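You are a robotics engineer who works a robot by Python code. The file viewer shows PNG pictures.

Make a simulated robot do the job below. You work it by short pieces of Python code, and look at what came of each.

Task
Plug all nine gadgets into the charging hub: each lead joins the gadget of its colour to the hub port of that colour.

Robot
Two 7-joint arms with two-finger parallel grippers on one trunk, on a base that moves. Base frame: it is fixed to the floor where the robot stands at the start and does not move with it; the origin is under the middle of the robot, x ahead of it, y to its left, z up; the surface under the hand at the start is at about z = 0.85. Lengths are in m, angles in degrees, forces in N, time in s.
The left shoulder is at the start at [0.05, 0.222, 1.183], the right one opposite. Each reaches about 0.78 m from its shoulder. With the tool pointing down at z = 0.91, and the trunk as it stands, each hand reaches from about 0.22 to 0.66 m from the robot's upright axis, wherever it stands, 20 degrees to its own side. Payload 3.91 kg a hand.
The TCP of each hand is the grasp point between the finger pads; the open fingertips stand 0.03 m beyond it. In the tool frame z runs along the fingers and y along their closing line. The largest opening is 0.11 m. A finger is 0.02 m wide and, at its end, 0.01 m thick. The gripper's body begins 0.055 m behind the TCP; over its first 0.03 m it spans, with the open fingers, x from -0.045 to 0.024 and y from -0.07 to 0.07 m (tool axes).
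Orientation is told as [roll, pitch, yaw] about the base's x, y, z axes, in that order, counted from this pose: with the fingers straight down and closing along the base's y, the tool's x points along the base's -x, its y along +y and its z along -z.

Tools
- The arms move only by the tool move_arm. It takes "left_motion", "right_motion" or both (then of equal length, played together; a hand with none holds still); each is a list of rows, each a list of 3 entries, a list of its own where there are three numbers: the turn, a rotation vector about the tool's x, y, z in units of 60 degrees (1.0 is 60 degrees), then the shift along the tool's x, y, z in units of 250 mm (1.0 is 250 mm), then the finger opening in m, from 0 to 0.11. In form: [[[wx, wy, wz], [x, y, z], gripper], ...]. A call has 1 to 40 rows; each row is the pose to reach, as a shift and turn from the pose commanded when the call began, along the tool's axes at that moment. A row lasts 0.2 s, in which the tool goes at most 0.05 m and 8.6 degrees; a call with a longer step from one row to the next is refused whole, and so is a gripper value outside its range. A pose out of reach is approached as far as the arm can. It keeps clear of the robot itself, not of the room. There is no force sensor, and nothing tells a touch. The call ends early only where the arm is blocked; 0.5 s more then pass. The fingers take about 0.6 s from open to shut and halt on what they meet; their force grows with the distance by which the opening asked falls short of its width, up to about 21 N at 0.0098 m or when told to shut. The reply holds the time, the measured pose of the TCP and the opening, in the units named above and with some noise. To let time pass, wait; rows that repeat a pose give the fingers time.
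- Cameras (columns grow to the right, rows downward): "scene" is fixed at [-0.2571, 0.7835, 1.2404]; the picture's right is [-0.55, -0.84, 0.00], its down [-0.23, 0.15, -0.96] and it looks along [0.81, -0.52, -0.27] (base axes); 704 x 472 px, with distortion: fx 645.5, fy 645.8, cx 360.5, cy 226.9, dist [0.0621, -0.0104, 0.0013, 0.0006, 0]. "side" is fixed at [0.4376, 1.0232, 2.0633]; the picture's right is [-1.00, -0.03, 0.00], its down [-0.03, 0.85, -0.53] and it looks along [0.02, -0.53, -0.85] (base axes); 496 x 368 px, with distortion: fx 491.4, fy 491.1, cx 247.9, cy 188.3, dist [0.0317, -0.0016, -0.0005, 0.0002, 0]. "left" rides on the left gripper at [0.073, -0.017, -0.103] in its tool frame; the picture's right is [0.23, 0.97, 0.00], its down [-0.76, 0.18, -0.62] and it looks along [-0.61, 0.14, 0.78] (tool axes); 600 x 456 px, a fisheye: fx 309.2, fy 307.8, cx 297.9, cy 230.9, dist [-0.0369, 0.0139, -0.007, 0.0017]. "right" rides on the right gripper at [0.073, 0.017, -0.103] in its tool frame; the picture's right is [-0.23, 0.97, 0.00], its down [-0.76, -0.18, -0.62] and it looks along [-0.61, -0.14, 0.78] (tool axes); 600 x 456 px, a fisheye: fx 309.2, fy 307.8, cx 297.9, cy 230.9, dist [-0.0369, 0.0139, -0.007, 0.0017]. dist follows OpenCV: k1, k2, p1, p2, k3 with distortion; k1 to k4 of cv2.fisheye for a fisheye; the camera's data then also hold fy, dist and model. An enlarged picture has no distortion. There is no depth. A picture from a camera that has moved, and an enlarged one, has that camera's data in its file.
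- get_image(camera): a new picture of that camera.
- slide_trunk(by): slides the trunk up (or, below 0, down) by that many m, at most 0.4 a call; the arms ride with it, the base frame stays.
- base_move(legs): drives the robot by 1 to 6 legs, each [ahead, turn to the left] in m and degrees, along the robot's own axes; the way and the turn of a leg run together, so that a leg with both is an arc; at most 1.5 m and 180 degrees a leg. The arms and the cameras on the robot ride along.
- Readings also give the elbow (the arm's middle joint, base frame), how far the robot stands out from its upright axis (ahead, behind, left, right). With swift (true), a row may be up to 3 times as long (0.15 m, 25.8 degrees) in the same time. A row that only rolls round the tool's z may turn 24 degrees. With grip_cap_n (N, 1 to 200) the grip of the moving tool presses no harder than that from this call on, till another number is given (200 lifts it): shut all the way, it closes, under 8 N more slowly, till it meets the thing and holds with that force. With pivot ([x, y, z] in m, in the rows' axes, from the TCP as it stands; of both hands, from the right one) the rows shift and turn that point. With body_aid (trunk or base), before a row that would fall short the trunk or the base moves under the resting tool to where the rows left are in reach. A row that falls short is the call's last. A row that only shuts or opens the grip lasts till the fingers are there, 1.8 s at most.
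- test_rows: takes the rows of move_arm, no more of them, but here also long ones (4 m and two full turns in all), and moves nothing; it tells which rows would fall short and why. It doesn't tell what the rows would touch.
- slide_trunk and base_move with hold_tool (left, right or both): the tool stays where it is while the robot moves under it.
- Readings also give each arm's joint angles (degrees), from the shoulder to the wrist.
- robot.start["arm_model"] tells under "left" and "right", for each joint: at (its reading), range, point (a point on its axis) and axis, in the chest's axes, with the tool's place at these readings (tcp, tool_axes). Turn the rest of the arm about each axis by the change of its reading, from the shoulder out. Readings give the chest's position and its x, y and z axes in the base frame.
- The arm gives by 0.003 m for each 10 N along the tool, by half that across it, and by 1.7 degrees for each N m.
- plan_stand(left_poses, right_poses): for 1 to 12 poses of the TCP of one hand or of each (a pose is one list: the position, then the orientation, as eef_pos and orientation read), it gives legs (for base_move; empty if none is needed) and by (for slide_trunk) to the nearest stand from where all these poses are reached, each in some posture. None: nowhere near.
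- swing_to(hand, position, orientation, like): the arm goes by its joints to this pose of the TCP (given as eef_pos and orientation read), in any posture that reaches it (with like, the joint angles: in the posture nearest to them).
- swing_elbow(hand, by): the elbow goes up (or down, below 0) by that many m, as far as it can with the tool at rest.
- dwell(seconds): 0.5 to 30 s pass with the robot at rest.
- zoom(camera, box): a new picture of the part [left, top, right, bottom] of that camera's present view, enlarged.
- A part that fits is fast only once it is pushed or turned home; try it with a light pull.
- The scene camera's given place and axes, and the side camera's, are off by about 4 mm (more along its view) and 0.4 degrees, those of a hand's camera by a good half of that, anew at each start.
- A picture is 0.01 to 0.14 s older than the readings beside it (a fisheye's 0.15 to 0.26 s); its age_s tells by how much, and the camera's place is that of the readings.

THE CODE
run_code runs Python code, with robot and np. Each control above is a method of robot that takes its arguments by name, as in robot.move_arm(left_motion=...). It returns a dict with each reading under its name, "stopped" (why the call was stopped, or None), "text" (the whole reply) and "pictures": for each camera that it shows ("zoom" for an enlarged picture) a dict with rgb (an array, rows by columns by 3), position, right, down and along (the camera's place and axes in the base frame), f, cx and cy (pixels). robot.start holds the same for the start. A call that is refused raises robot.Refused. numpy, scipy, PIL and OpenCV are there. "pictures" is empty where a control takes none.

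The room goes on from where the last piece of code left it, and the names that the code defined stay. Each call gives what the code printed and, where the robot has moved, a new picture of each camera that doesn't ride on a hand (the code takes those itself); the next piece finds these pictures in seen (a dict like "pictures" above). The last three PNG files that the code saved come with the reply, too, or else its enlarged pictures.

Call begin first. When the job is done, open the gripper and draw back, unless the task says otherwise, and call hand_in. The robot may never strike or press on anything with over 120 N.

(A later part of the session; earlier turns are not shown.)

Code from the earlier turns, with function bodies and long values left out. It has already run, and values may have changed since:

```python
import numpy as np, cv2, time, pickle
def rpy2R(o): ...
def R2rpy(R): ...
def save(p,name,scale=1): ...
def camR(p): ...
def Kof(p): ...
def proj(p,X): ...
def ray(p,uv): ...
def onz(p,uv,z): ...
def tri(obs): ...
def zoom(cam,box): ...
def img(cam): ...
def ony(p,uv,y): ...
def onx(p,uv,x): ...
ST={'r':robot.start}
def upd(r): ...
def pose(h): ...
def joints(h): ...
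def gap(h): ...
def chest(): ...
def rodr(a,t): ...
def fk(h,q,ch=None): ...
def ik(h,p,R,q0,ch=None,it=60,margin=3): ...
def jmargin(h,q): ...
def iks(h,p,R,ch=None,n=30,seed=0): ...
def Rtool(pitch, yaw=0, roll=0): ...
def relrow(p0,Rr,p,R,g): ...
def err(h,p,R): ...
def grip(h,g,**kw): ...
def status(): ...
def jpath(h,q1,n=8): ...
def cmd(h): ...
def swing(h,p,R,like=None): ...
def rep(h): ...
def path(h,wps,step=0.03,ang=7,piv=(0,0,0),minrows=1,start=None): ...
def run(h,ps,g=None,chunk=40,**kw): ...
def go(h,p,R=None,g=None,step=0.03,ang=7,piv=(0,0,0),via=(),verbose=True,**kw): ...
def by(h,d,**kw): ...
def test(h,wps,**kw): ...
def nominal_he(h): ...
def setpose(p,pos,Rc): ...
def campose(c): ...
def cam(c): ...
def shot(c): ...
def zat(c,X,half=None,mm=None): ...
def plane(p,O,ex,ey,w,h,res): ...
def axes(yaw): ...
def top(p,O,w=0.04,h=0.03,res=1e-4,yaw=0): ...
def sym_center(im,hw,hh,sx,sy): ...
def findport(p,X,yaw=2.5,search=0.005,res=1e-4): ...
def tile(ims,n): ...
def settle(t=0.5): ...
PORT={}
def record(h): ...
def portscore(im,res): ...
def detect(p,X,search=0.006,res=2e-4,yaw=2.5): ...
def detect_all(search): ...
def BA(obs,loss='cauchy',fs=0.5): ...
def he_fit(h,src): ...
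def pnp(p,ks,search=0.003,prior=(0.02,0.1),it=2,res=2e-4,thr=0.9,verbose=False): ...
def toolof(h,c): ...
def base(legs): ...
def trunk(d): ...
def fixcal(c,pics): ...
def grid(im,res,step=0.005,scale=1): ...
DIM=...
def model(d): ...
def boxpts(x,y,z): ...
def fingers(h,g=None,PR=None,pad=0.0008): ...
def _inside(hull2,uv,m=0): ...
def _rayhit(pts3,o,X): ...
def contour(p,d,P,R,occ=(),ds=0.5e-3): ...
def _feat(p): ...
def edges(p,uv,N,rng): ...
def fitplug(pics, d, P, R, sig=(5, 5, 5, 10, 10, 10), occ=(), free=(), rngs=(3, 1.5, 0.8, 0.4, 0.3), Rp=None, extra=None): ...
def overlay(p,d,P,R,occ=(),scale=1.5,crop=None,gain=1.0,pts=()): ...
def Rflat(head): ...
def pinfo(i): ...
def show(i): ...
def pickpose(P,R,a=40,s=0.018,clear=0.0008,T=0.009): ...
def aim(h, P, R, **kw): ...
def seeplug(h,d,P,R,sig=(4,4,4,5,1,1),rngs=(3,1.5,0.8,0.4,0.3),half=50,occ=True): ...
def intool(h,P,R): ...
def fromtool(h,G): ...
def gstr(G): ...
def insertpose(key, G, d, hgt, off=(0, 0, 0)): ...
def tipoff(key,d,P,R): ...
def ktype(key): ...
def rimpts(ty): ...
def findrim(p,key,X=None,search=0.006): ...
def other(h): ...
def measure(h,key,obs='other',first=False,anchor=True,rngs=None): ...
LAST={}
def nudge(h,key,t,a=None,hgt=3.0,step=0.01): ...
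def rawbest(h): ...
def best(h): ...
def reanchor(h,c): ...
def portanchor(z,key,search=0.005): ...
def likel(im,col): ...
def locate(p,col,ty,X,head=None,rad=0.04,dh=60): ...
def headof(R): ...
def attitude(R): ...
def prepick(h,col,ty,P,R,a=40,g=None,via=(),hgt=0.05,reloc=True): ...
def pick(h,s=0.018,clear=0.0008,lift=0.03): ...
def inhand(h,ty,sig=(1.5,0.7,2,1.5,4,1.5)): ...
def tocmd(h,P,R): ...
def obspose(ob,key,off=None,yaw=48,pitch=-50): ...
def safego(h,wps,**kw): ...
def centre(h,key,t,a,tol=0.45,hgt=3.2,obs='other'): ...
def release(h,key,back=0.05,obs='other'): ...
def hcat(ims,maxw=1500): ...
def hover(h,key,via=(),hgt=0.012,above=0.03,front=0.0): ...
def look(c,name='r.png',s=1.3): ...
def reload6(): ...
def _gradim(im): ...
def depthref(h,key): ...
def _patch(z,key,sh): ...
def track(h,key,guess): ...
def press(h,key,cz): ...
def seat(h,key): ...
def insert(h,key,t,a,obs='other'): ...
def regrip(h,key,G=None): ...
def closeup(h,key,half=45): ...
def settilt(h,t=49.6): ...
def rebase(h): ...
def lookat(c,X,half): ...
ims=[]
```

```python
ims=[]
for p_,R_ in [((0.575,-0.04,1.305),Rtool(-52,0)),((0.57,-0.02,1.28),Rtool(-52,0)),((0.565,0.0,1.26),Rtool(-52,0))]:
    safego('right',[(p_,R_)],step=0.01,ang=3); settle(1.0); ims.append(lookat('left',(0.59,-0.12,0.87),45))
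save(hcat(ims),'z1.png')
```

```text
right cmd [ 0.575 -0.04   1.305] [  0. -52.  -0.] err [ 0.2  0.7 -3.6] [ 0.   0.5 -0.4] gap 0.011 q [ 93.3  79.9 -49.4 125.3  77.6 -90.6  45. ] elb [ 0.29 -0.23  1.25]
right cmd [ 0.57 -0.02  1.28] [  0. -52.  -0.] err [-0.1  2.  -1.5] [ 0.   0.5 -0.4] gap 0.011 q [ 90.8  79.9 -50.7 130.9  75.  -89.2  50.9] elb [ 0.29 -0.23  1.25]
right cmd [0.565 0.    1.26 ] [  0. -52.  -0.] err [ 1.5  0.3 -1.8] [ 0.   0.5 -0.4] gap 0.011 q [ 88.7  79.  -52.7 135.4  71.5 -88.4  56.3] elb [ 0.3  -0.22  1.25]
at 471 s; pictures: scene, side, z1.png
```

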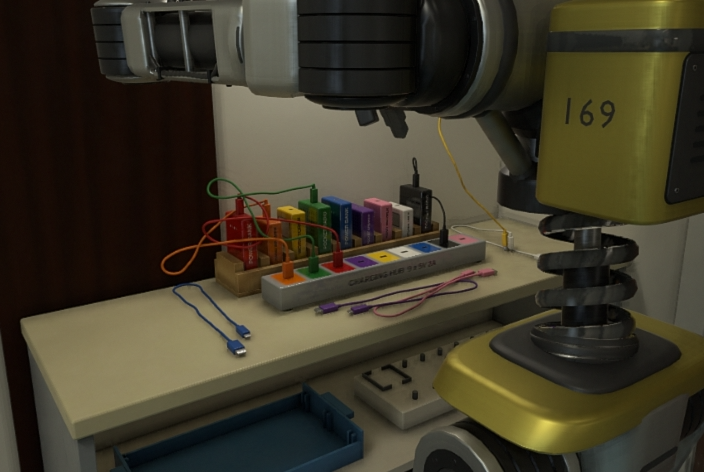

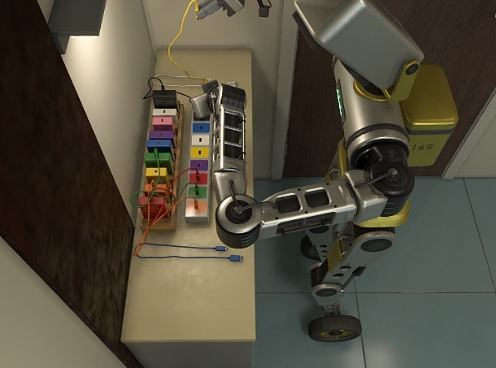

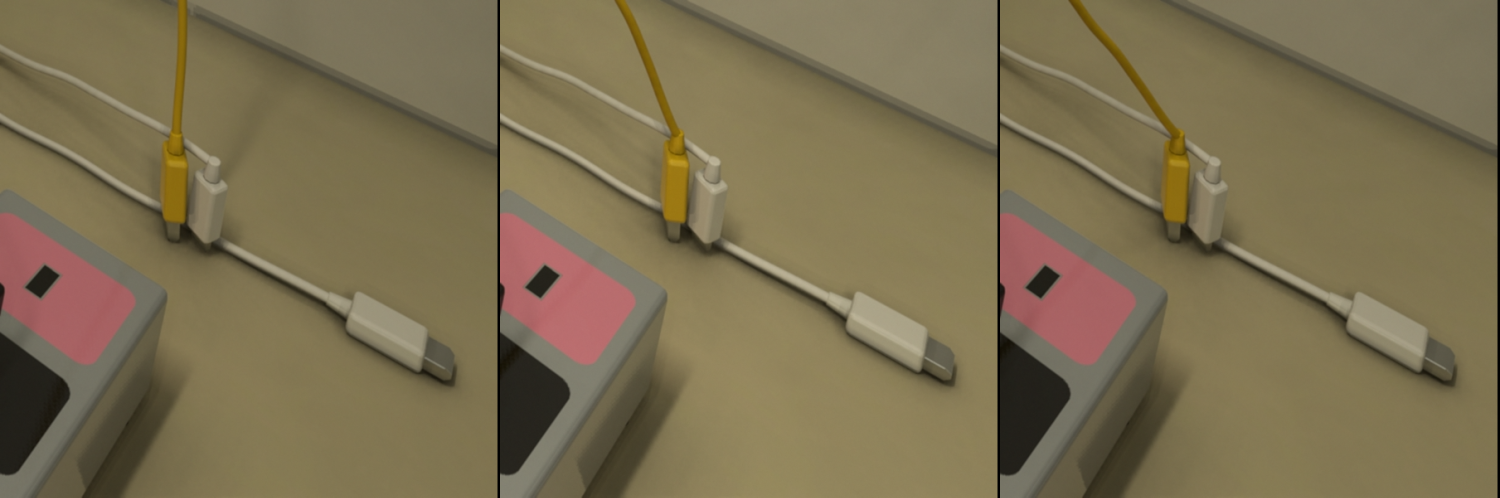

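```python
ims=[]
for p_,R_ in [((0.585,-0.06,1.18),Rtool(-40,0)),((0.585,-0.07,1.08),Rtool(-10,0)),((0.56,-0.07,0.98),Rtool(25,0))]:
    safego('right',[(p_,R_)],step=0.012,ang=4); settle(0.6); ims.append(lookat('left',(0.61,-0.12,0.89),75))
save(hcat(ims),'z1.png'); look('right')
```

```text
right cmd [ 0.585 -0.06   1.18 ] [  0. -40.  -0.] err [ 0.4 -0.7 -4.1] [ 0.23  0.1  -0.41] gap 0.011 q [ 77.8  88.6 -58.8 127.5  74.2 -75.8  43.9] elb [ 0.25 -0.23  1.24]
right cmd [ 0.585 -0.07   1.08 ] [ -0. -10.   0.] err [ 0.4  1.3 -2.6] [-0.1   0.2  -0.52] gap 0.011 q [ 78.1  76.2 -70.3 109.6  84.2 -90.9  36.2] elb [ 0.31 -0.22  1.22]
right cmd [ 0.56 -0.07  0.98] [-0. 25.  0.] err [-3.3  3.  -1.4] [ 0.   0.4 -0.6] gap 0.011 q [  70.2   60.5  -77.5   85.2   92.9 -106.8   29.1] elb [ 0.38 -0.18  1.18]
at 480 s; pictures: scene, side, z1.png, r.png
```

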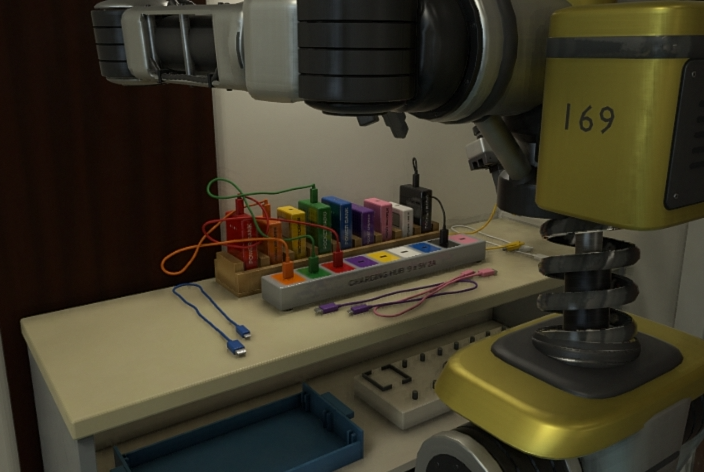

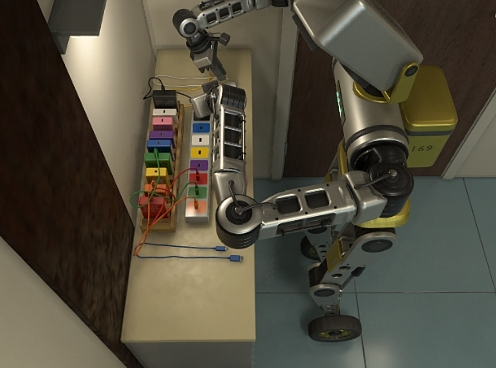

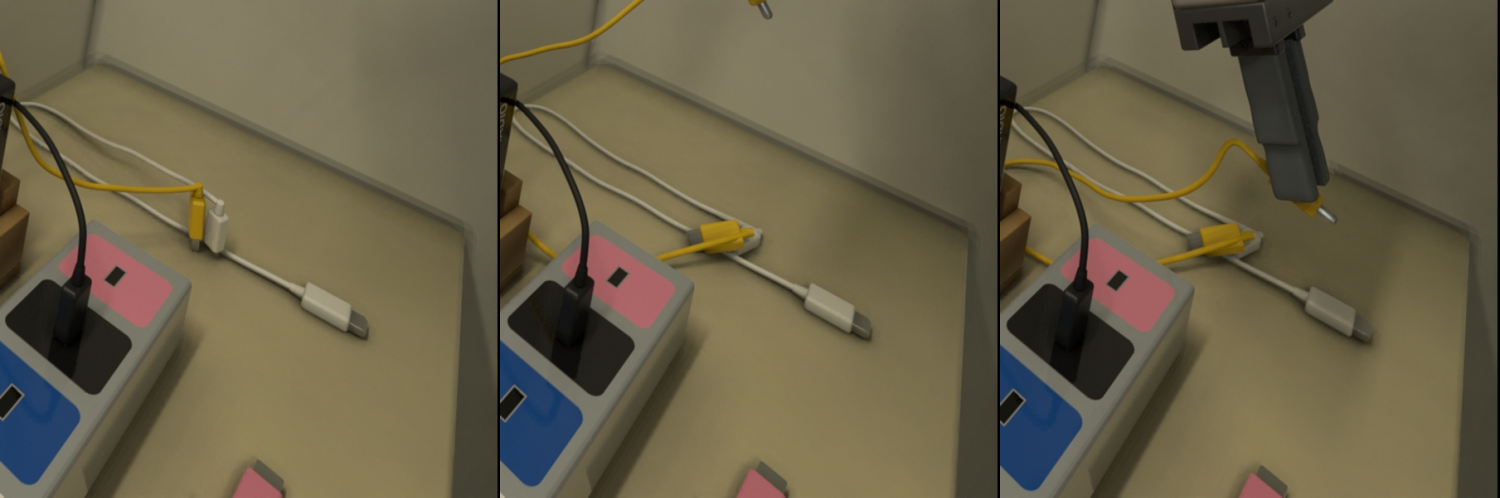

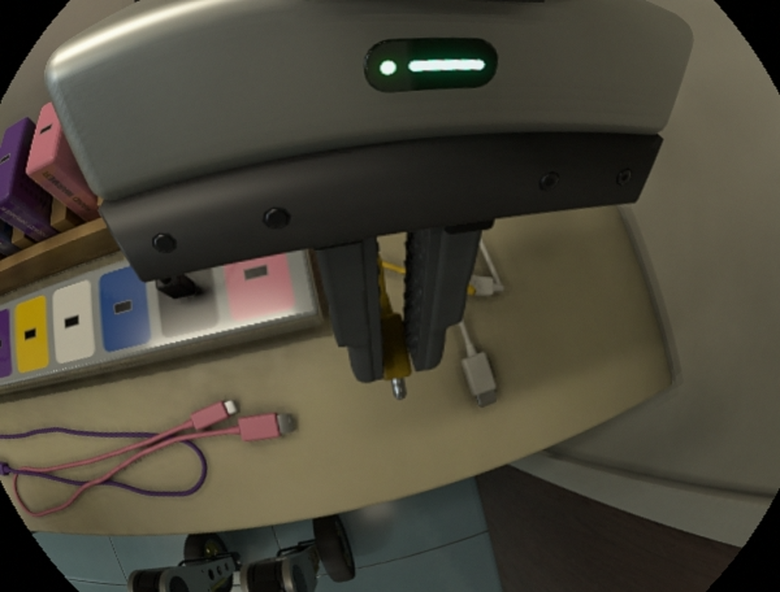

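```python
ims=[lookat('left',(0.59,-0.13,0.86),30)]
for wp in [[((0.585,-0.07,1.08),Rtool(-10,0)),((0.585,-0.08,1.2),Rtool(-40,0)),((0.575,-0.08,1.28),Rtool(-50,0))],[((0.57,-0.08,1.355),Rtool(-52,0))]]:
    safego('right',wp,step=0.012,ang=4); settle(1.0); ims.append(lookat('left',(0.60,-0.12,0.88),55))
save(hcat(ims),'z1.png')
```

```text
ELBOW near wall [0.2475, -0.2367, 1.2416]
right cmd [ 0.575 -0.08   1.28 ] [  0. -50.   0.] err [ 1.4  1.6 -2.9] [-0.19  0.4  -0.43] gap 0.011 q [ 86.9  88.4 -48.5 123.8  80.3 -83.4  38. ] elb [ 0.25 -0.24  1.24]
right cmd [ 0.57  -0.08   1.355] [  0. -52.   0.] err [ 1.4  1.5 -3.7] [ 0.   0.2 -0.4] gap 0.011 q [ 94.5  79.3 -42.4 116.3  80.9 -95.8  35.4] elb [ 0.29 -0.23  1.26]
at 489 s; pictures: scene, side, z1.png
```

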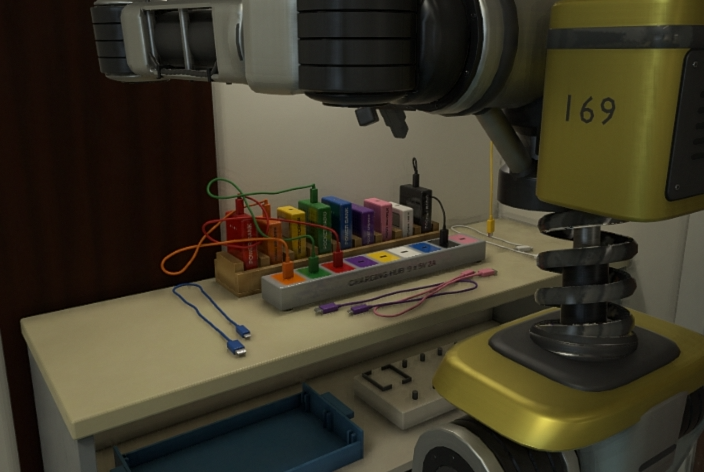

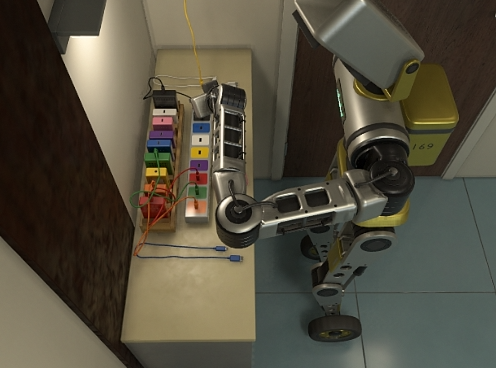

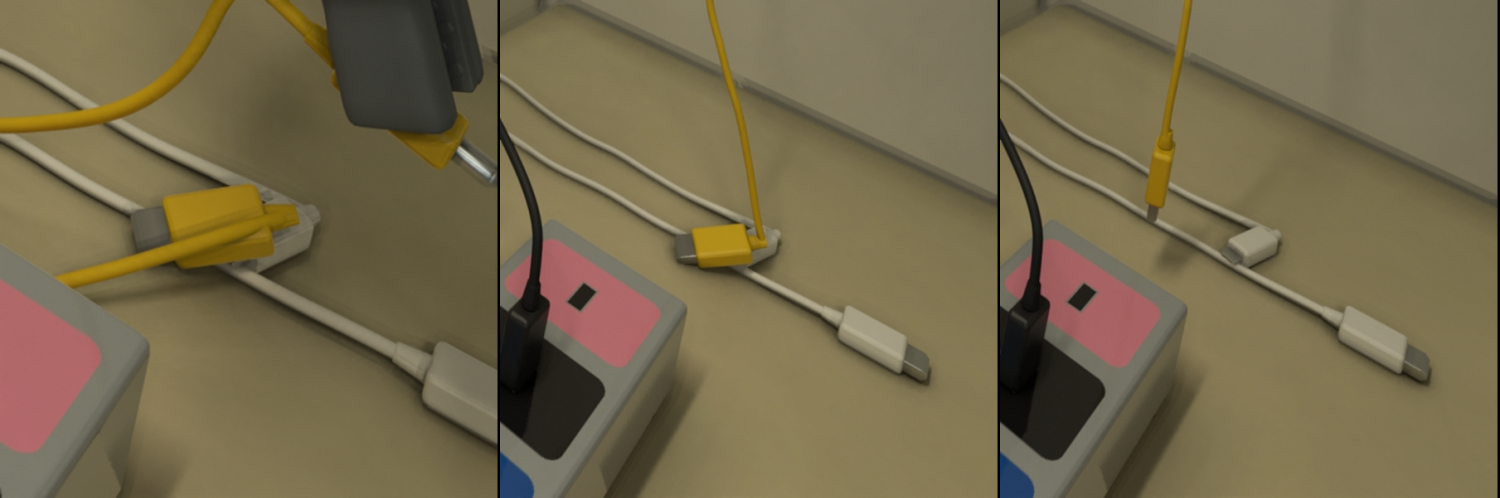

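```python
safego('left',[((0.56,0.45,1.12),Rtool(-35,-30)),((0.50,0.80,1.12),Rtool(-40,-45))])
wps=[((0.50,-0.08,1.38),Rtool(-55,0)),((0.49,-0.03,1.38),Rtool(-60,10)),((0.51,0.10,1.38),Rtool(-65,45)),((0.51,0.30,1.38),Rtool(-70,65)),((0.47,0.56,1.38),Rtool(-70,70))]
for k in range(1,6): print(k,test('right',wps[:k])[:420])
```

```text
left cmd [0.5  0.8  1.12] [  0. -40. -45.] err [-0.6  1.3  0.7] [-0.09 -0.2  -0.54] gap 0.0 q [ 91.3  98.3 -86.8  87.1 124.9 -74.7 -63.4] elb [0.14 0.8  1.24]
1 every row is in reach
2 every row is in reach
3 every row is in reach
4 every row is in reach
5 every row is in reach
at 498 s; pictures: scene, side
```

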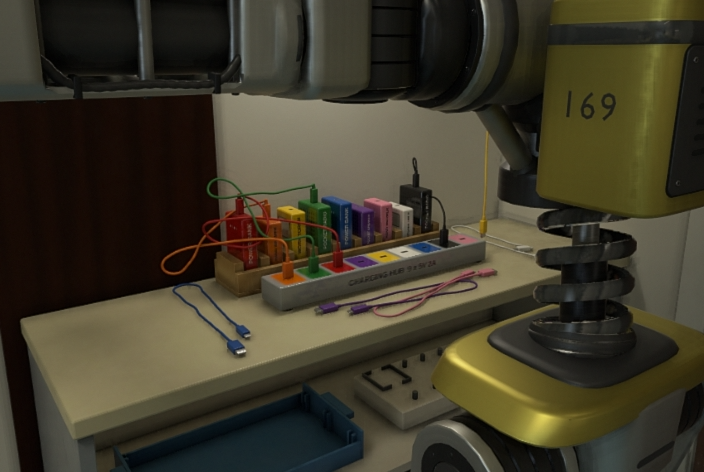

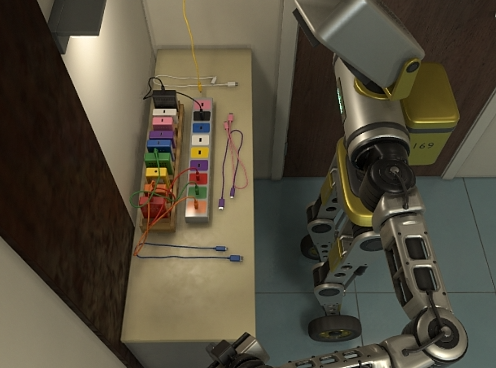

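```python
ims=[]
for wp in [wps[:1],wps[1:3],wps[3:]]:
    safego('right',wp,step=0.012,ang=4); settle(1.5); ims.append(zoom('scene',[60,120,580,420])['rgb'])
save(hcat(ims),'z1.png'); look('left')
```

```text
ELBOW near wall [0.2558, -0.2362, 1.2617]
right cmd [ 0.5  -0.08  1.38] [  0. -55.   0.] err [ 0.9  0.4 -2.2] [ 0.06  0.4  -0.52] gap 0.011 q [  96.    85.6  -32.2  123.4   89.8 -101.3   38.1] elb [ 0.26 -0.24  1.26]
right cmd [0.51 0.1  1.38] [ -0. -65.  45.] err [4.4 0.  0.1] [ 0.14  0.28 -0.77] gap 0.011 q [ 94.9  73.2 -38.5 126.4 105.  -71.3  23.3] elb [ 0.32 -0.21  1.26]
right cmd [0.47 0.56 1.38] [ -0. -70.  70.] err [ 6.2 -0.9  0.4] [-0.09  0.33 -0.75] gap 0.011 q [107.5  -8.1 -65.8  89.8  63.1 -55.7  45.4] elb [0.48 0.13 1.34]
at 517 s; pictures: scene, side, z1.png, r.png
```

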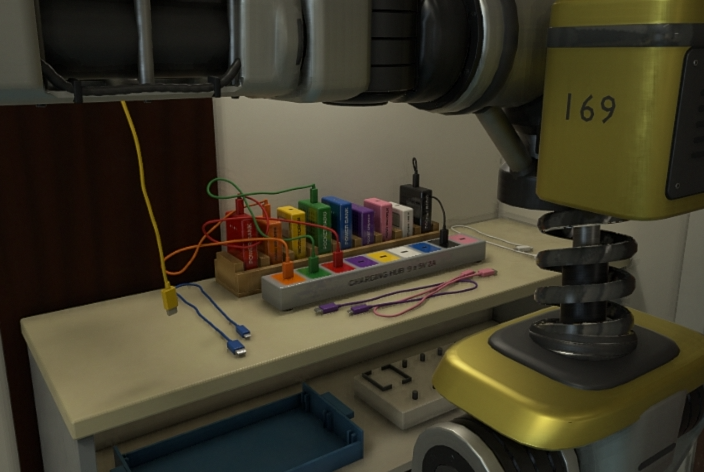

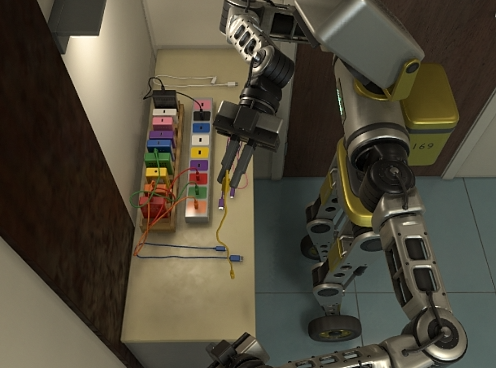

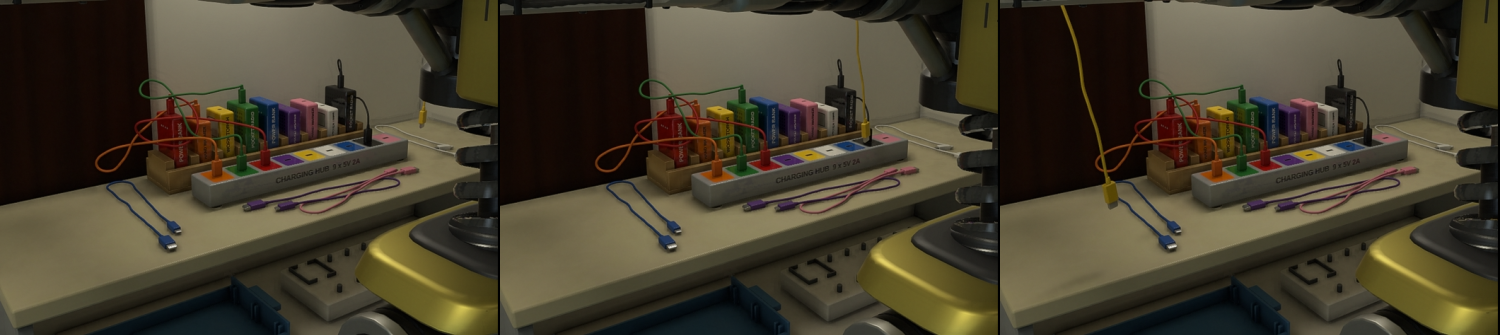

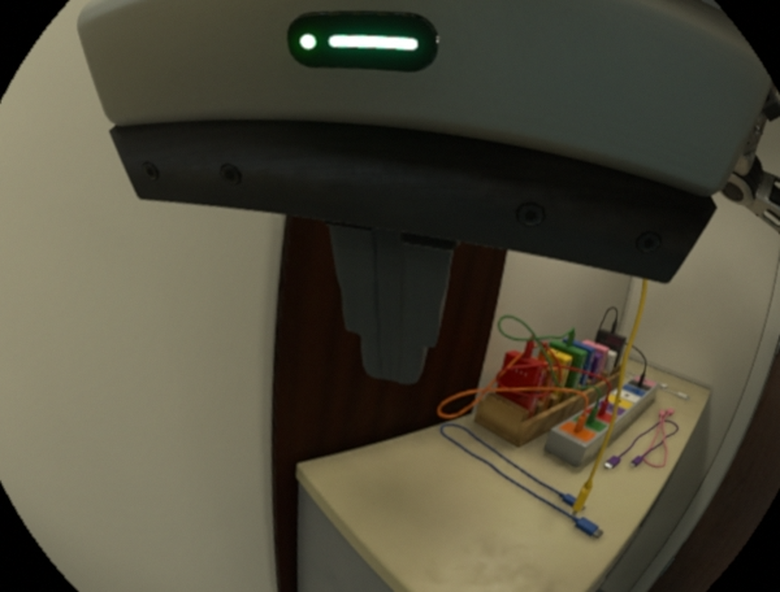

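```python
def blob(p,col,X,rad=40):
    Lk=likel(np.asarray(p['rgb']),col); u,v=proj(p,X)[0]; pm=p['f']/np.linalg.norm(np.array(X)-p['position'])
    k=max(3,int(pm*0.008)|1); B=cv2.blur(Lk.astype(np.float32),(k,2*k+1)); Y,Xg=np.mgrid[0:B.shape[0],0:B.shape[1]]; B[np.hypot(Xg-u,Y-v)>rad*pm*1e-3]=0
    m=B>0.9*B.max(); return np.array([Xg[m].mean(),Y[m].mean()])
for k in range(3):
    settle(3.0); a_,b_=shot('scene'),shot('left')
    X,e=tri([(a_,blob(a_,'yellow',(0.49,0.59,0.92),70)),(b_,blob(b_,'yellow',(0.49,0.59,0.92),70))]); print(X,e)
```

```text
[0.4778 0.6013 0.9408] [array([-0.6,  1.2]), array([-0.6,  1.2])]
[0.4773 0.6014 0.9409] [array([-0.6,  1.2]), array([-0.6,  1.2])]
[0.4773 0.6015 0.941 ] [array([-0.6,  1.2]), array([-0.6,  1.2])]
at 528 s; pictures: scene, side
```

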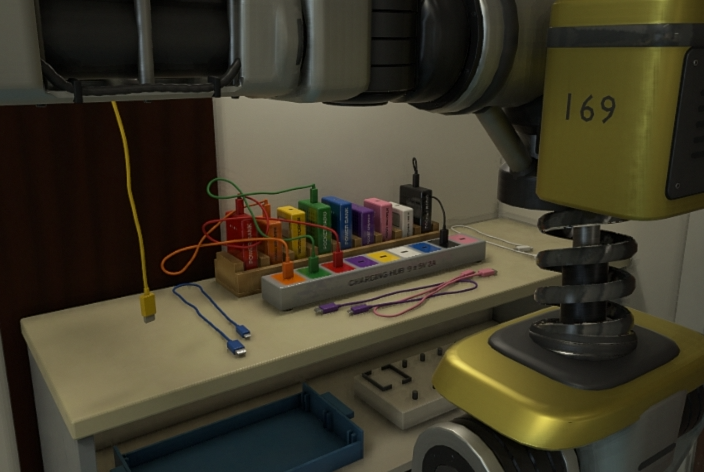

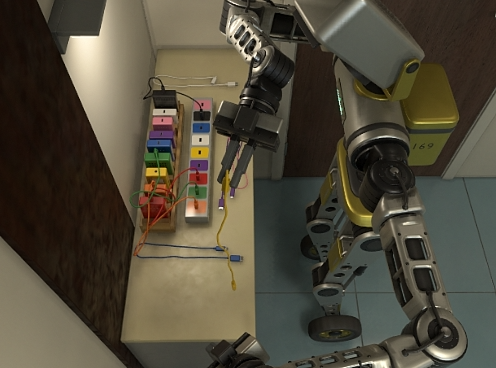

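```python
Rh=cmd('right')[1]
safego('right',[((0.485,0.53,1.33),Rh)],step=0.006); settle(2.0)
safego('right',[((0.485,0.53,1.307),Rh)],step=0.006); settle(0.5)
ims=[zoom('scene',[80,220,260,400])['rgb']]
safego('right',[((0.55,0.53,1.303),Rh),((0.63,0.52,1.285),Rtool(-65,55))],step=0.012); settle(0.5); ims.append(zoom('scene',[80,220,260,400])['rgb'])
safego('right',[((0.66,0.51,1.20),Rtool(-60,45))],step=0.012); settle(0.5); ims.append(zoom('scene',[80,220,260,400])['rgb'])
save(hcat(ims),'z1.png')
```

```text
right cmd [0.485 0.53  1.33 ] [ -0. -70.  70.] err [ 6.2  0.5 -1.8] [ 0.02  0.32 -0.45] gap 0.011 q [100.1  -1.  -69.2  99.8  57.6 -53.9  47.6] elb [0.5 0.1 1.3]
right cmd [0.485 0.53  1.307] [ -0. -70.  70.] err [ 8.   1.1 -1.3] [ 0.11  0.29 -0.55] gap 0.011 q [ 97.2  -0.5 -71.1 102.   53.7 -53.2  49.3] elb [0.5  0.1  1.29]
right cmd [0.63  0.52  1.285] [ -0. -65.  55.] err [ 6.2  0.2 -2.5] [ 0.03  0.55 -0.7 ] gap 0.011 q [ 97.8  -2.  -75.5  79.2  57.5 -50.8  41.1] elb [0.5  0.1  1.28]
right cmd [0.66 0.51 1.2 ] [  0. -60.  45.] err [ 6.4 -0.8 -2.1] [ 0.    0.43 -0.48] gap 0.011 q [ 91.9  -3.3 -81.8  77.2  47.6 -53.9  51.1] elb [0.5  0.11 1.25]
at 540 s; pictures: scene, side, z1.png
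```

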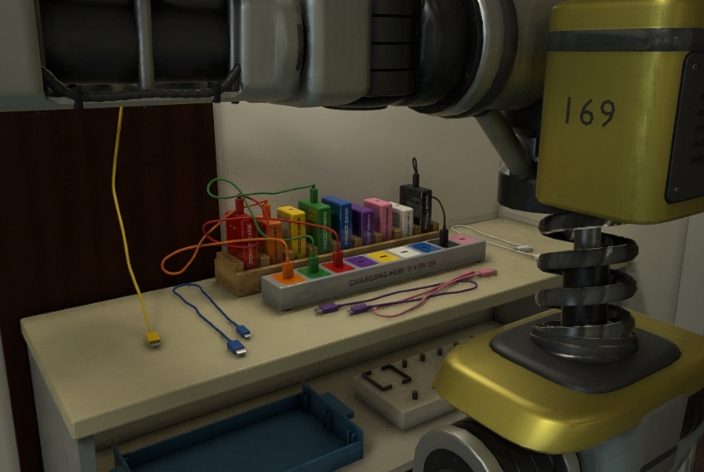

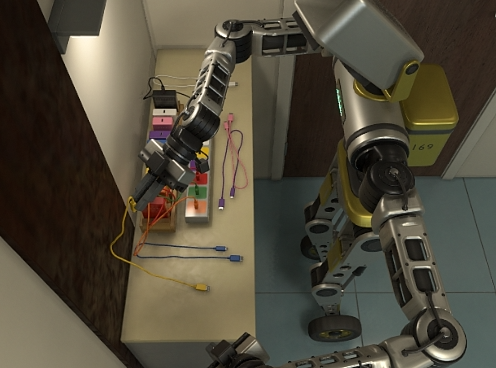

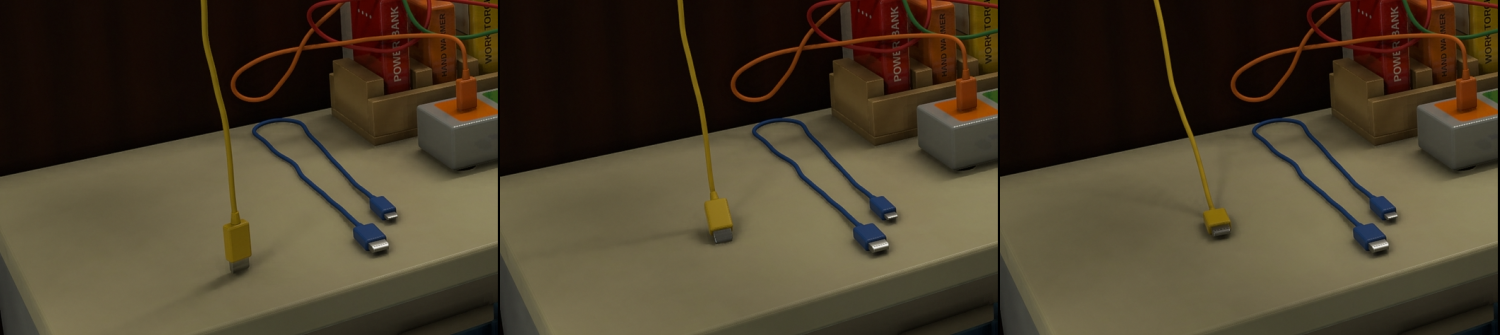

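```python
rebase('right')
hover('right','g_yellow',via=[((0.64,0.42,1.15),Rtool(-52,20)),((0.63,0.31,1.10),Rtool(-50,2.5))],front=0.035,hgt=0.018)
Po,Ro=obspose('left','g_yellow',off=(-0.125,0.24,0.11)); print(Po)
safego('left',[((0.55,0.62,1.15),Rtool(-45,-45)),(Po+[-0.03,0.03,0.03],Ro),(Po,Ro)]); settle()
save(hcat([lookat('left',PORT['g_yellow']+[0,0,0.015],60),lookat('right',PORT['g_yellow']+[0,0,0.015],90)]),'z1.png')
```

```text
right cmd [0.6434 0.2985 1.023 ] [  0.  -49.9   2.6] err [-5.3   0.74  0.06] [-0.14  0.29 -0.46] gap 0.011 q [ 77.9  16.9 -96.  106.2  26.4 -87.7  95.4] elb [0.5  0.01 1.18]
[0.6721 0.4578 1.0687]
left cmd [0.6721 0.4578 1.0687] [  0. -50. -48.] err [-0.74  0.74  1.31] [ 0.13 -0.14 -0.57] gap 0.0 q [ 85.3  55.7 -93.  101.5  93.4 -34.2  -9.9] elb [0.35 0.75 1.22]
at 549 s; pictures: scene, side, z1.png
```

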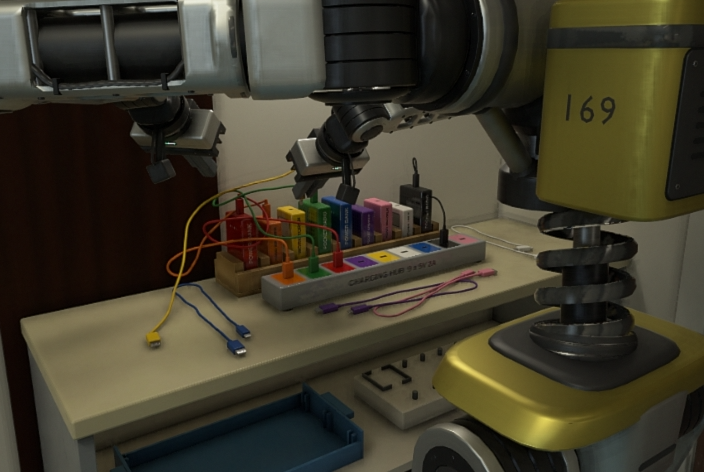

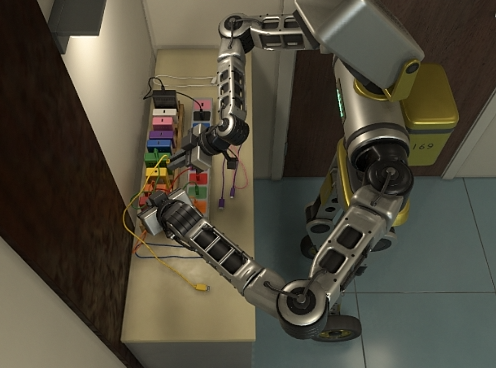

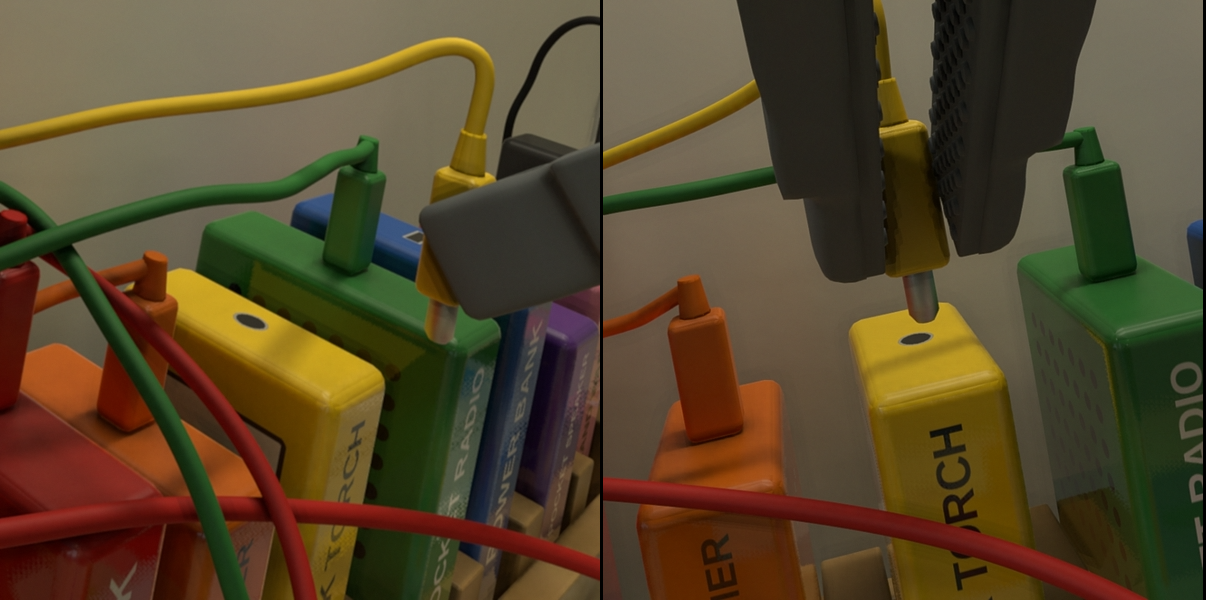

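```python
hover('right','g_yellow',above=0,hgt=0.013,front=0.02); hover('right','g_yellow',above=0,hgt=0.013)
t,a=measure('right','g_yellow',first=True)
save(hcat(LAST['ims']+LAST['vs']+[lookat('left',PORT['g_yellow']+[0,0,0.015],60)]),'z0.png')
```

```text
right cmd [0.6584 0.2985 1.018 ] [  0.2 -49.6   2.7] err [-6.7   0.54 -0.94] [-0.13  0.37 -0.28] gap 0.011 q [ 78.4  17.  -96.2 103.1  27.5 -84.3  93.9] elb [0.49 0.01 1.18]
right cmd [0.6784 0.2985 1.018 ] [  0.  -49.7   2.6] err [-5.2  -0.26 -0.04] [-0.05  0.51 -0.6 ] gap 0.011 q [ 78.4  16.5 -95.4  99.   28.  -81.8  91.9] elb [0.49 0.01 1.18]
tip [-6.48  0.29 10.78] ang [-0.3  1.  -0.2] rim 0.58 0.45 inl 0.76 n 169 in hand [ 5.44 -0.15 39.92] tilt 50.8 side -0.4 twist -0.2
at 551 s; pictures: scene, side, z0.png
```

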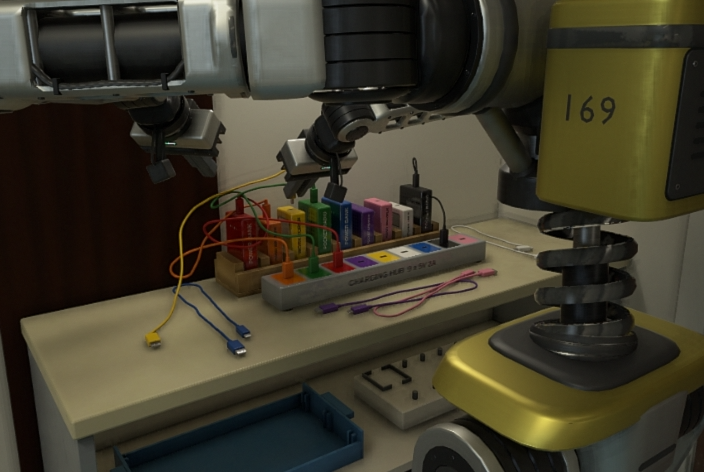

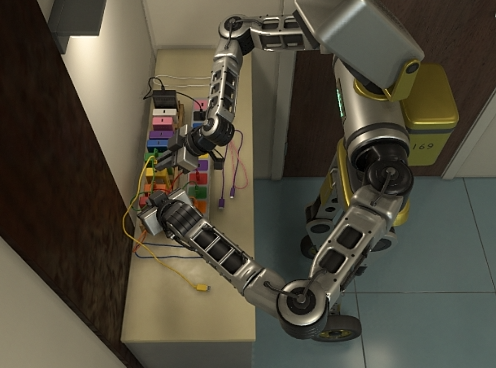

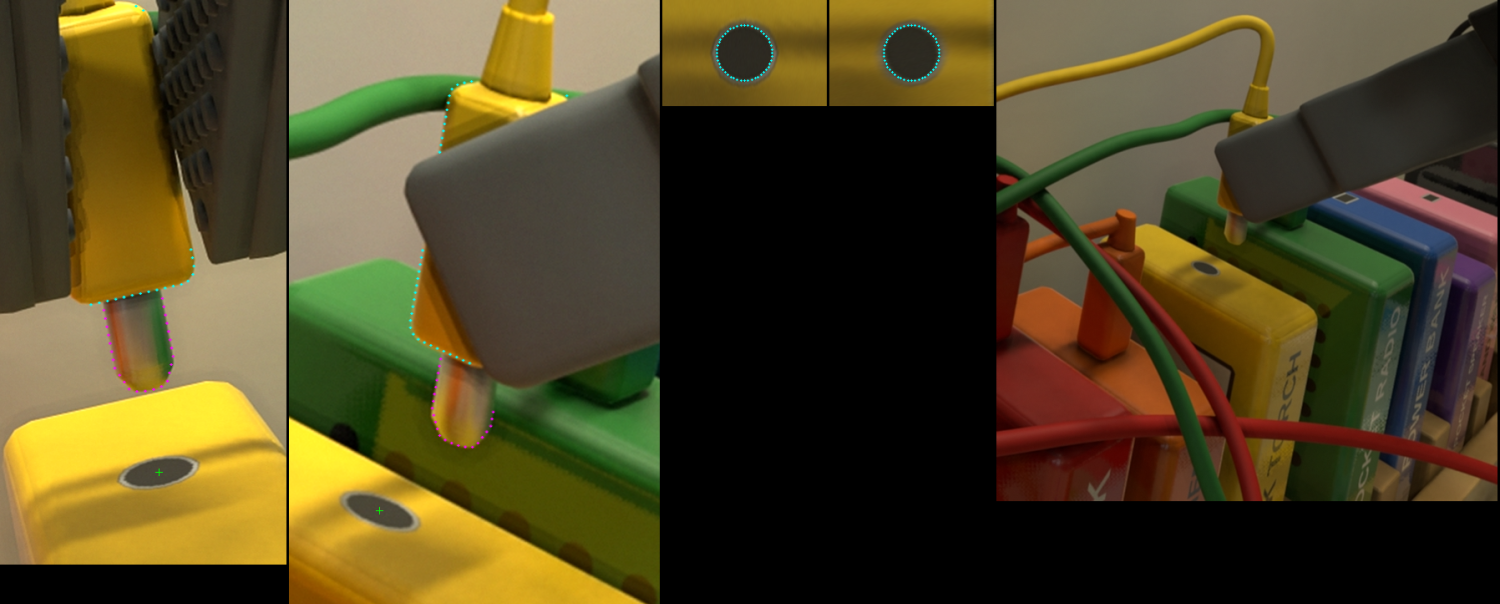

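```python
ok=insert('right','g_yellow',t,a); print(ok)
if ok: save(release('right','g_yellow'),'z2.png',0.7)
```

```text
kept the old anchor [-0.1 -0.1  0.2]
tip [ 0.27 -1.64  2.72] ang [0.1 0.  0.5] rim 0.33 0.31 inl 0.70 n 167 in hand [ 5.43 -0.17 39.93] tilt 50.9 side -0.1 twist -0.3
   kept the old anchor [ 0.  -0.2  0.4]
tip [ 1.38 -0.08  2.79] ang [ 0.1 -0.   0.4] rim 0.34 0.32 inl 0.71 n 166 in hand [ 5.43 -0.17 39.92] tilt 50.9 side -0.2 twist -0.3
   kept the old anchor [ 0.  -0.2  0.3]
tip [1.24 0.05 3.77] ang [0.3 0.1 0.5] rim 0.40 0.34 inl 0.70 n 166 in hand [ 5.43 -0.17 39.91] tilt 51.0 side -0.0 twist -0.3
   kept the old anchor [-0.  -0.2  0.3]
tip [ 0.01 -0.36  3.71] ang [0.2 0.  0.6] rim 0.37 0.30 inl 0.69 n 168 in hand [ 5.43 -0.17 39.91] tilt 50.9 side -0.1 twist -0.3
   cz -3.5 tip -2.00 shoulder 7.30 lag 1.5 (read 0.0) dy 0.6 ncc 0.80 slip 0.07
   cz -7.5 tip -3.90 shoulder 5.40 lag 3.6 (read 1.4) dy 0.8 ncc 0.77 slip 0.08
   cz -11.5 tip -5.35 shoulder 3.95 lag 6.2 (read 4.4) dy 0.8 ncc 0.72 slip 0.07
   cz -13.8 tip -8.55 shoulder 0.75 lag 5.2 (read 3.6) dy -0.0 ncc 0.55 slip 0.03
   cz -15.6 tip -9.25 shoulder 0.05 lag 6.3 (read 5.3) dy -0.2 ncc 0.52 slip 0.08
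   cz -16.9 tip -9.30 shoulder 0.00 lag 7.6 (read 6.6) dy -0.4 ncc 0.52 slip 0.06
True
at 566 s; pictures: scene, side, z0.png, z1.png, z2.png
```

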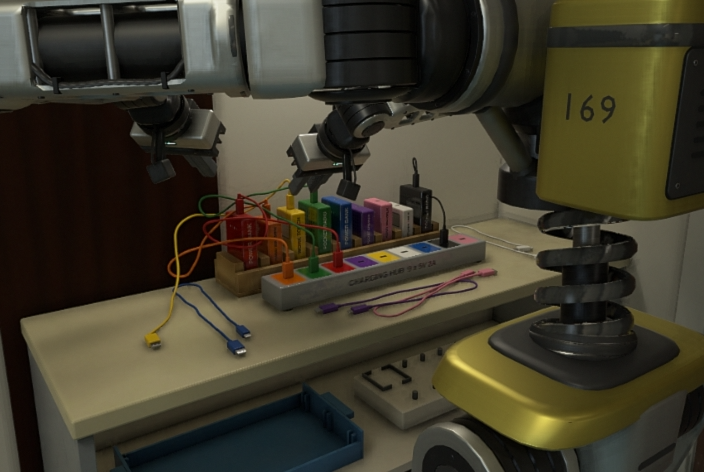

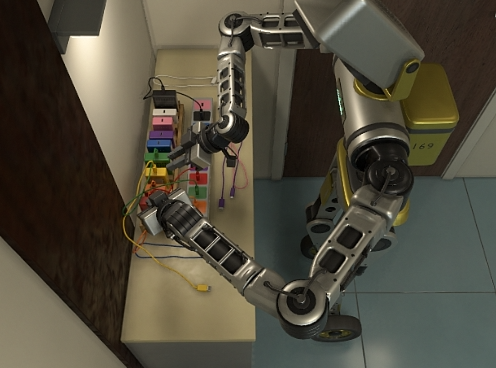

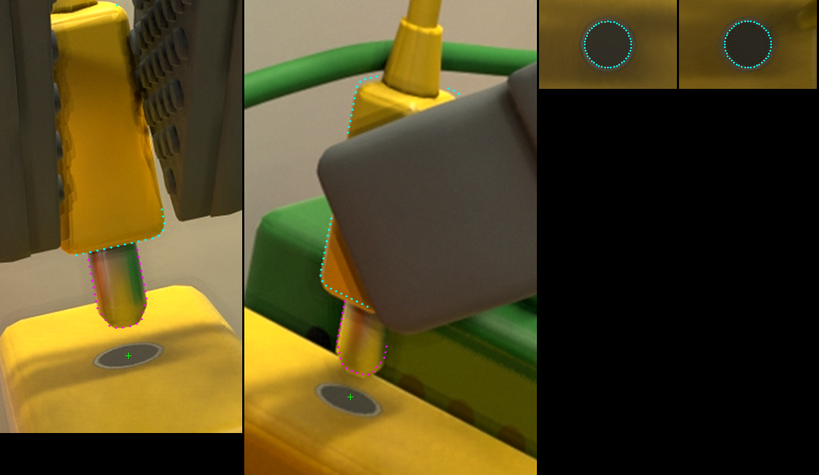

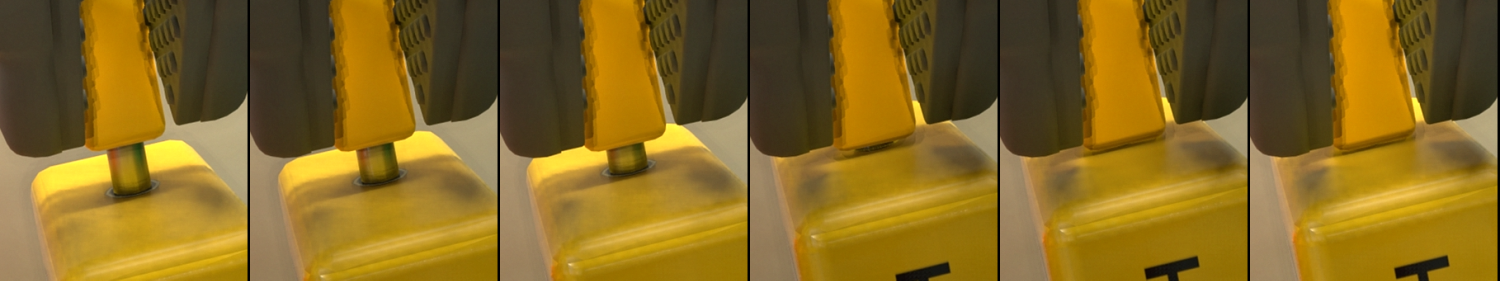

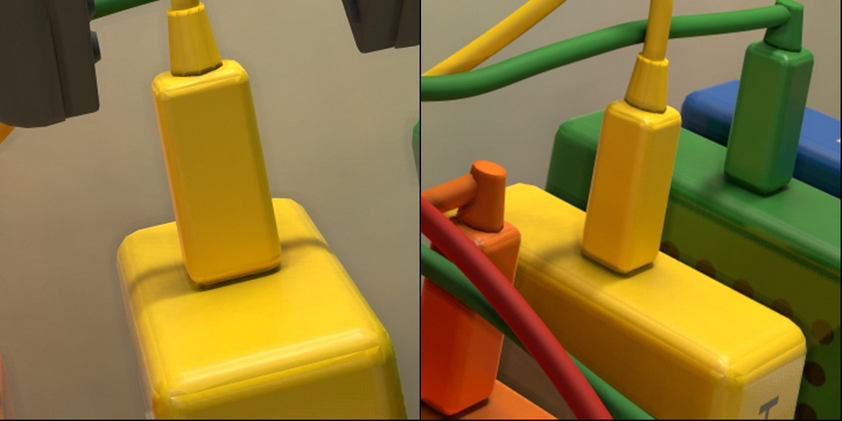

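```python
safego('right',[(cmd('right')[0]+[-0.04,0,0.05],None),((0.60,0.10,1.08),Rtool(-48,30))],g=0.0)
safego('left',[((0.62,0.52,1.09),Rtool(-25,-20)),((0.56,0.58,1.0),Rtool(18,-5))],g=0.06); settle()
p=shot('left'); P,R=locate(p,'yellow','A',(0.565,0.575),170)
z=zat('left',P,50); zs=zat('scene',P,50)
P1,R1,i=fitplug([z],DIM['A'],P,R,sig=(2,3,3,5,8,5),rngs=(2,1.2,0.8,0.4,0.3)); print(P1,attitude(R1),pinfo(i))
P2,R2,i=fitplug([zs],DIM['A'],P1,R1,sig=(3,3,3,3,8,5),rngs=(2.5,1.5,0.8,0.4,0.3)); print(P2,attitude(R2),pinfo(i))
save(hcat([overlay(z,DIM['A'],P1,R1,crop=120),overlay(zs,DIM['A'],P2,R2,scale=2,crop=150,gain=1.4)]),'z1.png')
```

```text
right cmd [0.6  0.1  1.08] [ -0. -48.  30.] err [-3.2  0.5  1.3] [ 0.07  0.15 -0.55] gap 0.0 q [ 86.4  73.6 -93.9 132.6  51.1 -47.5  47.4] elb [ 0.32 -0.22  1.24]
left cmd [0.56 0.58 1.  ] [-0. 18. -5.] err [ 1.   1.2 -0.4] [-0.02 -0.2  -0.4 ] gap 0.0599 q [  93.3   48.7 -106.3   88.5  101.6  -91.7   29.6] elb [0.38 0.73 1.25]
located yellow A [0.5485 0.5779 0.854 ] head 176 score 1.06
[0.5491 0.5782 0.8523] head 177.2 rise 0.6 roll -0.1 x [-1.69  0.29 -0.52  1.2   0.57  0.07] sd [1.07 0.06 0.14 0.19 3.1  0.84] n 183 inl 0.92 med 0.020
[0.5501 0.5776 0.8518] head 179.3 rise -7.0 roll 0.2 x [-0.49 -0.53 -1.04  2.06 -7.56 -0.35] sd [1.09 0.49 2.39 0.37 0.29 1.  ] n 137 inl 0.65 med 0.075
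at 572 s; pictures: scene, side, z1.png
```

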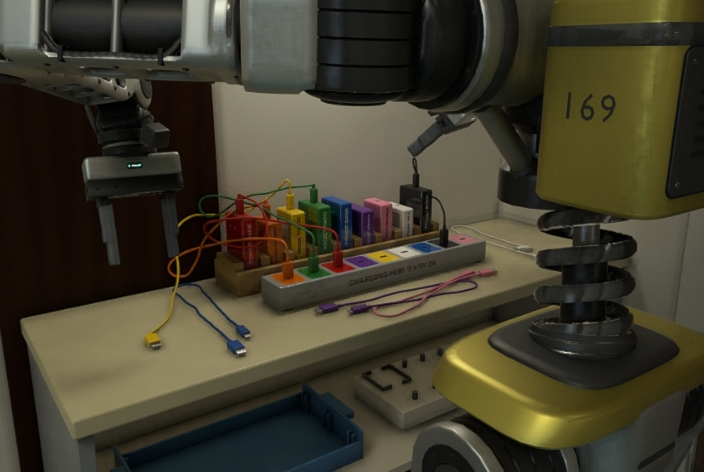

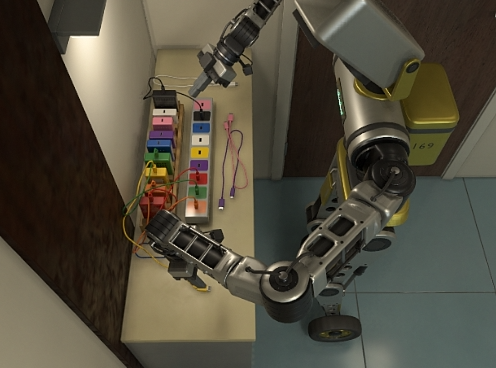

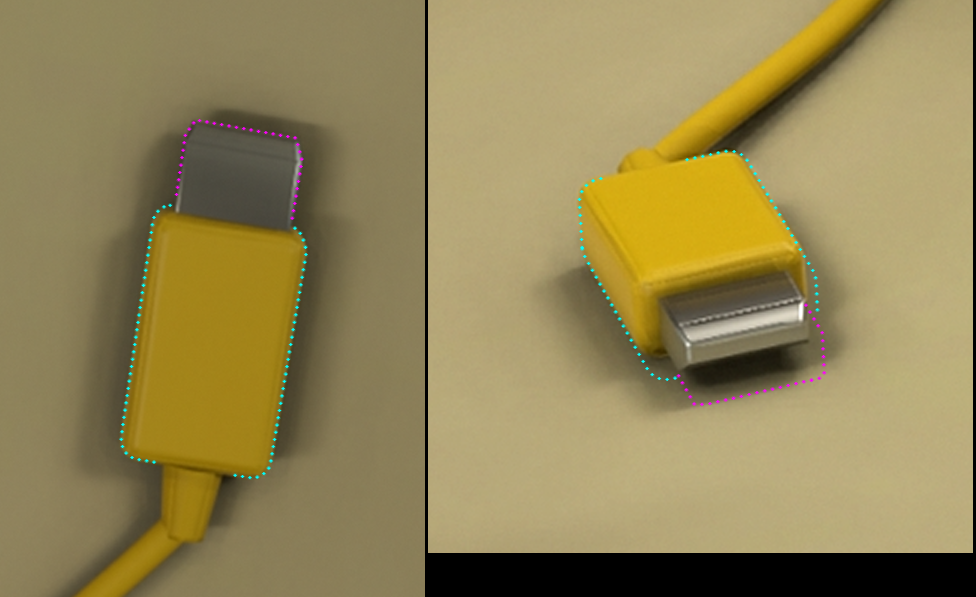

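```python
ov=prepick('left','yellow','A',P1,Rflat(177.2),a=35); print(ST['r']['stands out'])
ov2=pick('left',s=0.019); save(hcat([ov,ov2],900),'z1.png')
Po,Ro=obspose('right','h_yellow',off=(-0.10,0.24,0.135)); print(Po)
safego('right',[((0.59,0.04,1.08),Ro),(Po,Ro)])
hover('left','h_yellow',via=[((0.55,0.57,0.99),Rtool(10,0)),((0.56,0.50,1.06),Rtool(-50,2.5)),((0.59,0.36,1.08),Rtool(-54,2.5)),((0.585,0.22,1.04),Rtool(-55,2.5))],hgt=0.014)
t,a=measure('left','h_yellow',first=True)
save(hcat(LAST['ims']+LAST['vs']),'z0.png'); look('right')
```

```text
left cmd [0.5804 0.5755 0.93  ] [ 0.  35.  -2.6] err [-0.26  1.16 -0.06] [-0.12 -0.11 -0.48] gap 0.0398 q [  81.1   30.6 -107.8   55.7  107.3 -100.6   17.4] elb [0.44 0.65 1.2 ]
located yellow A [0.5476 0.5787 0.854 ] head 177.2 score 1.16
[0.5478 0.5789 0.8528] head 177.3 rise 1.1 roll 0.1 x [-1.16  0.24 -0.2   0.13  1.05 -0.13] sd [0.5  0.05 0.08 0.18 1.02 0.95] n 207 inl 0.92 med 0.015
[0.618, 0.293, 0.425, 0.563]
[0.549  0.5788 0.8533] head 177.5 rise 0.6 roll -0.5 x [ 0.47  0.03 -1.25  0.18 -0.47  0.6 ] sd [0.35 0.05 0.06 0.16 0.74 0.82] n 210 inl 0.99 med 0.019
[0.5487 0.5786 0.8533] head 177.4 rise -0.1 roll -0.7 x [ 0.05 -0.23  0.35 -0.09 -0.7   0.2 ] sd [0.34 0.05 0.06 0.16 0.65 0.81] n 210 inl 0.98 med 0.016
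last step [-0.2 -0.5 -3. ]
gap 0.0149
in hand [ 7.7  -0.3  38.12] tilt 55.4 side -0.5 twist -0.9 gap 0.0149 x [-0.62 -0.3   0.21  0.47  0.38 -0.93] sd [0.45 0.08 0.1  0.39 1.17 1.21] n 104 inl 0.90 med 0.012
[0.602  0.0213 1.0135]
right cmd [0.602  0.0213 1.0135] [ -0. -50.  48.] err [-7.78 -1.5   0.11] [-0.09  0.34 -0.37] gap 0.0 q [  79.    85.  -100.2  116.4  100.9  -24.   -27. ] elb [ 0.27 -0.23  1.23]
left cmd [0.5793 0.1752 0.9388] [ -0.2 -55.2   2.8] err [-2.44  2.24  0.87] [-0.13 -0.21 -0.77] gap 0.0148 q [  72.4  -11.2 -112.2   87.5   19.5  -90.2  113. ] elb [0.46 0.44 1.14]
tip [ 0.22  1.31 13.5 ] ang [-0.3  0.3 -0.4] rim 0.64 0.85 inl 0.74 n 192 in hand [ 7.79 -0.21 38.14] tilt 55.4 side -0.3 twist 0.1
at 589 s; pictures: scene, side, z1.png, z0.png, r.png
```

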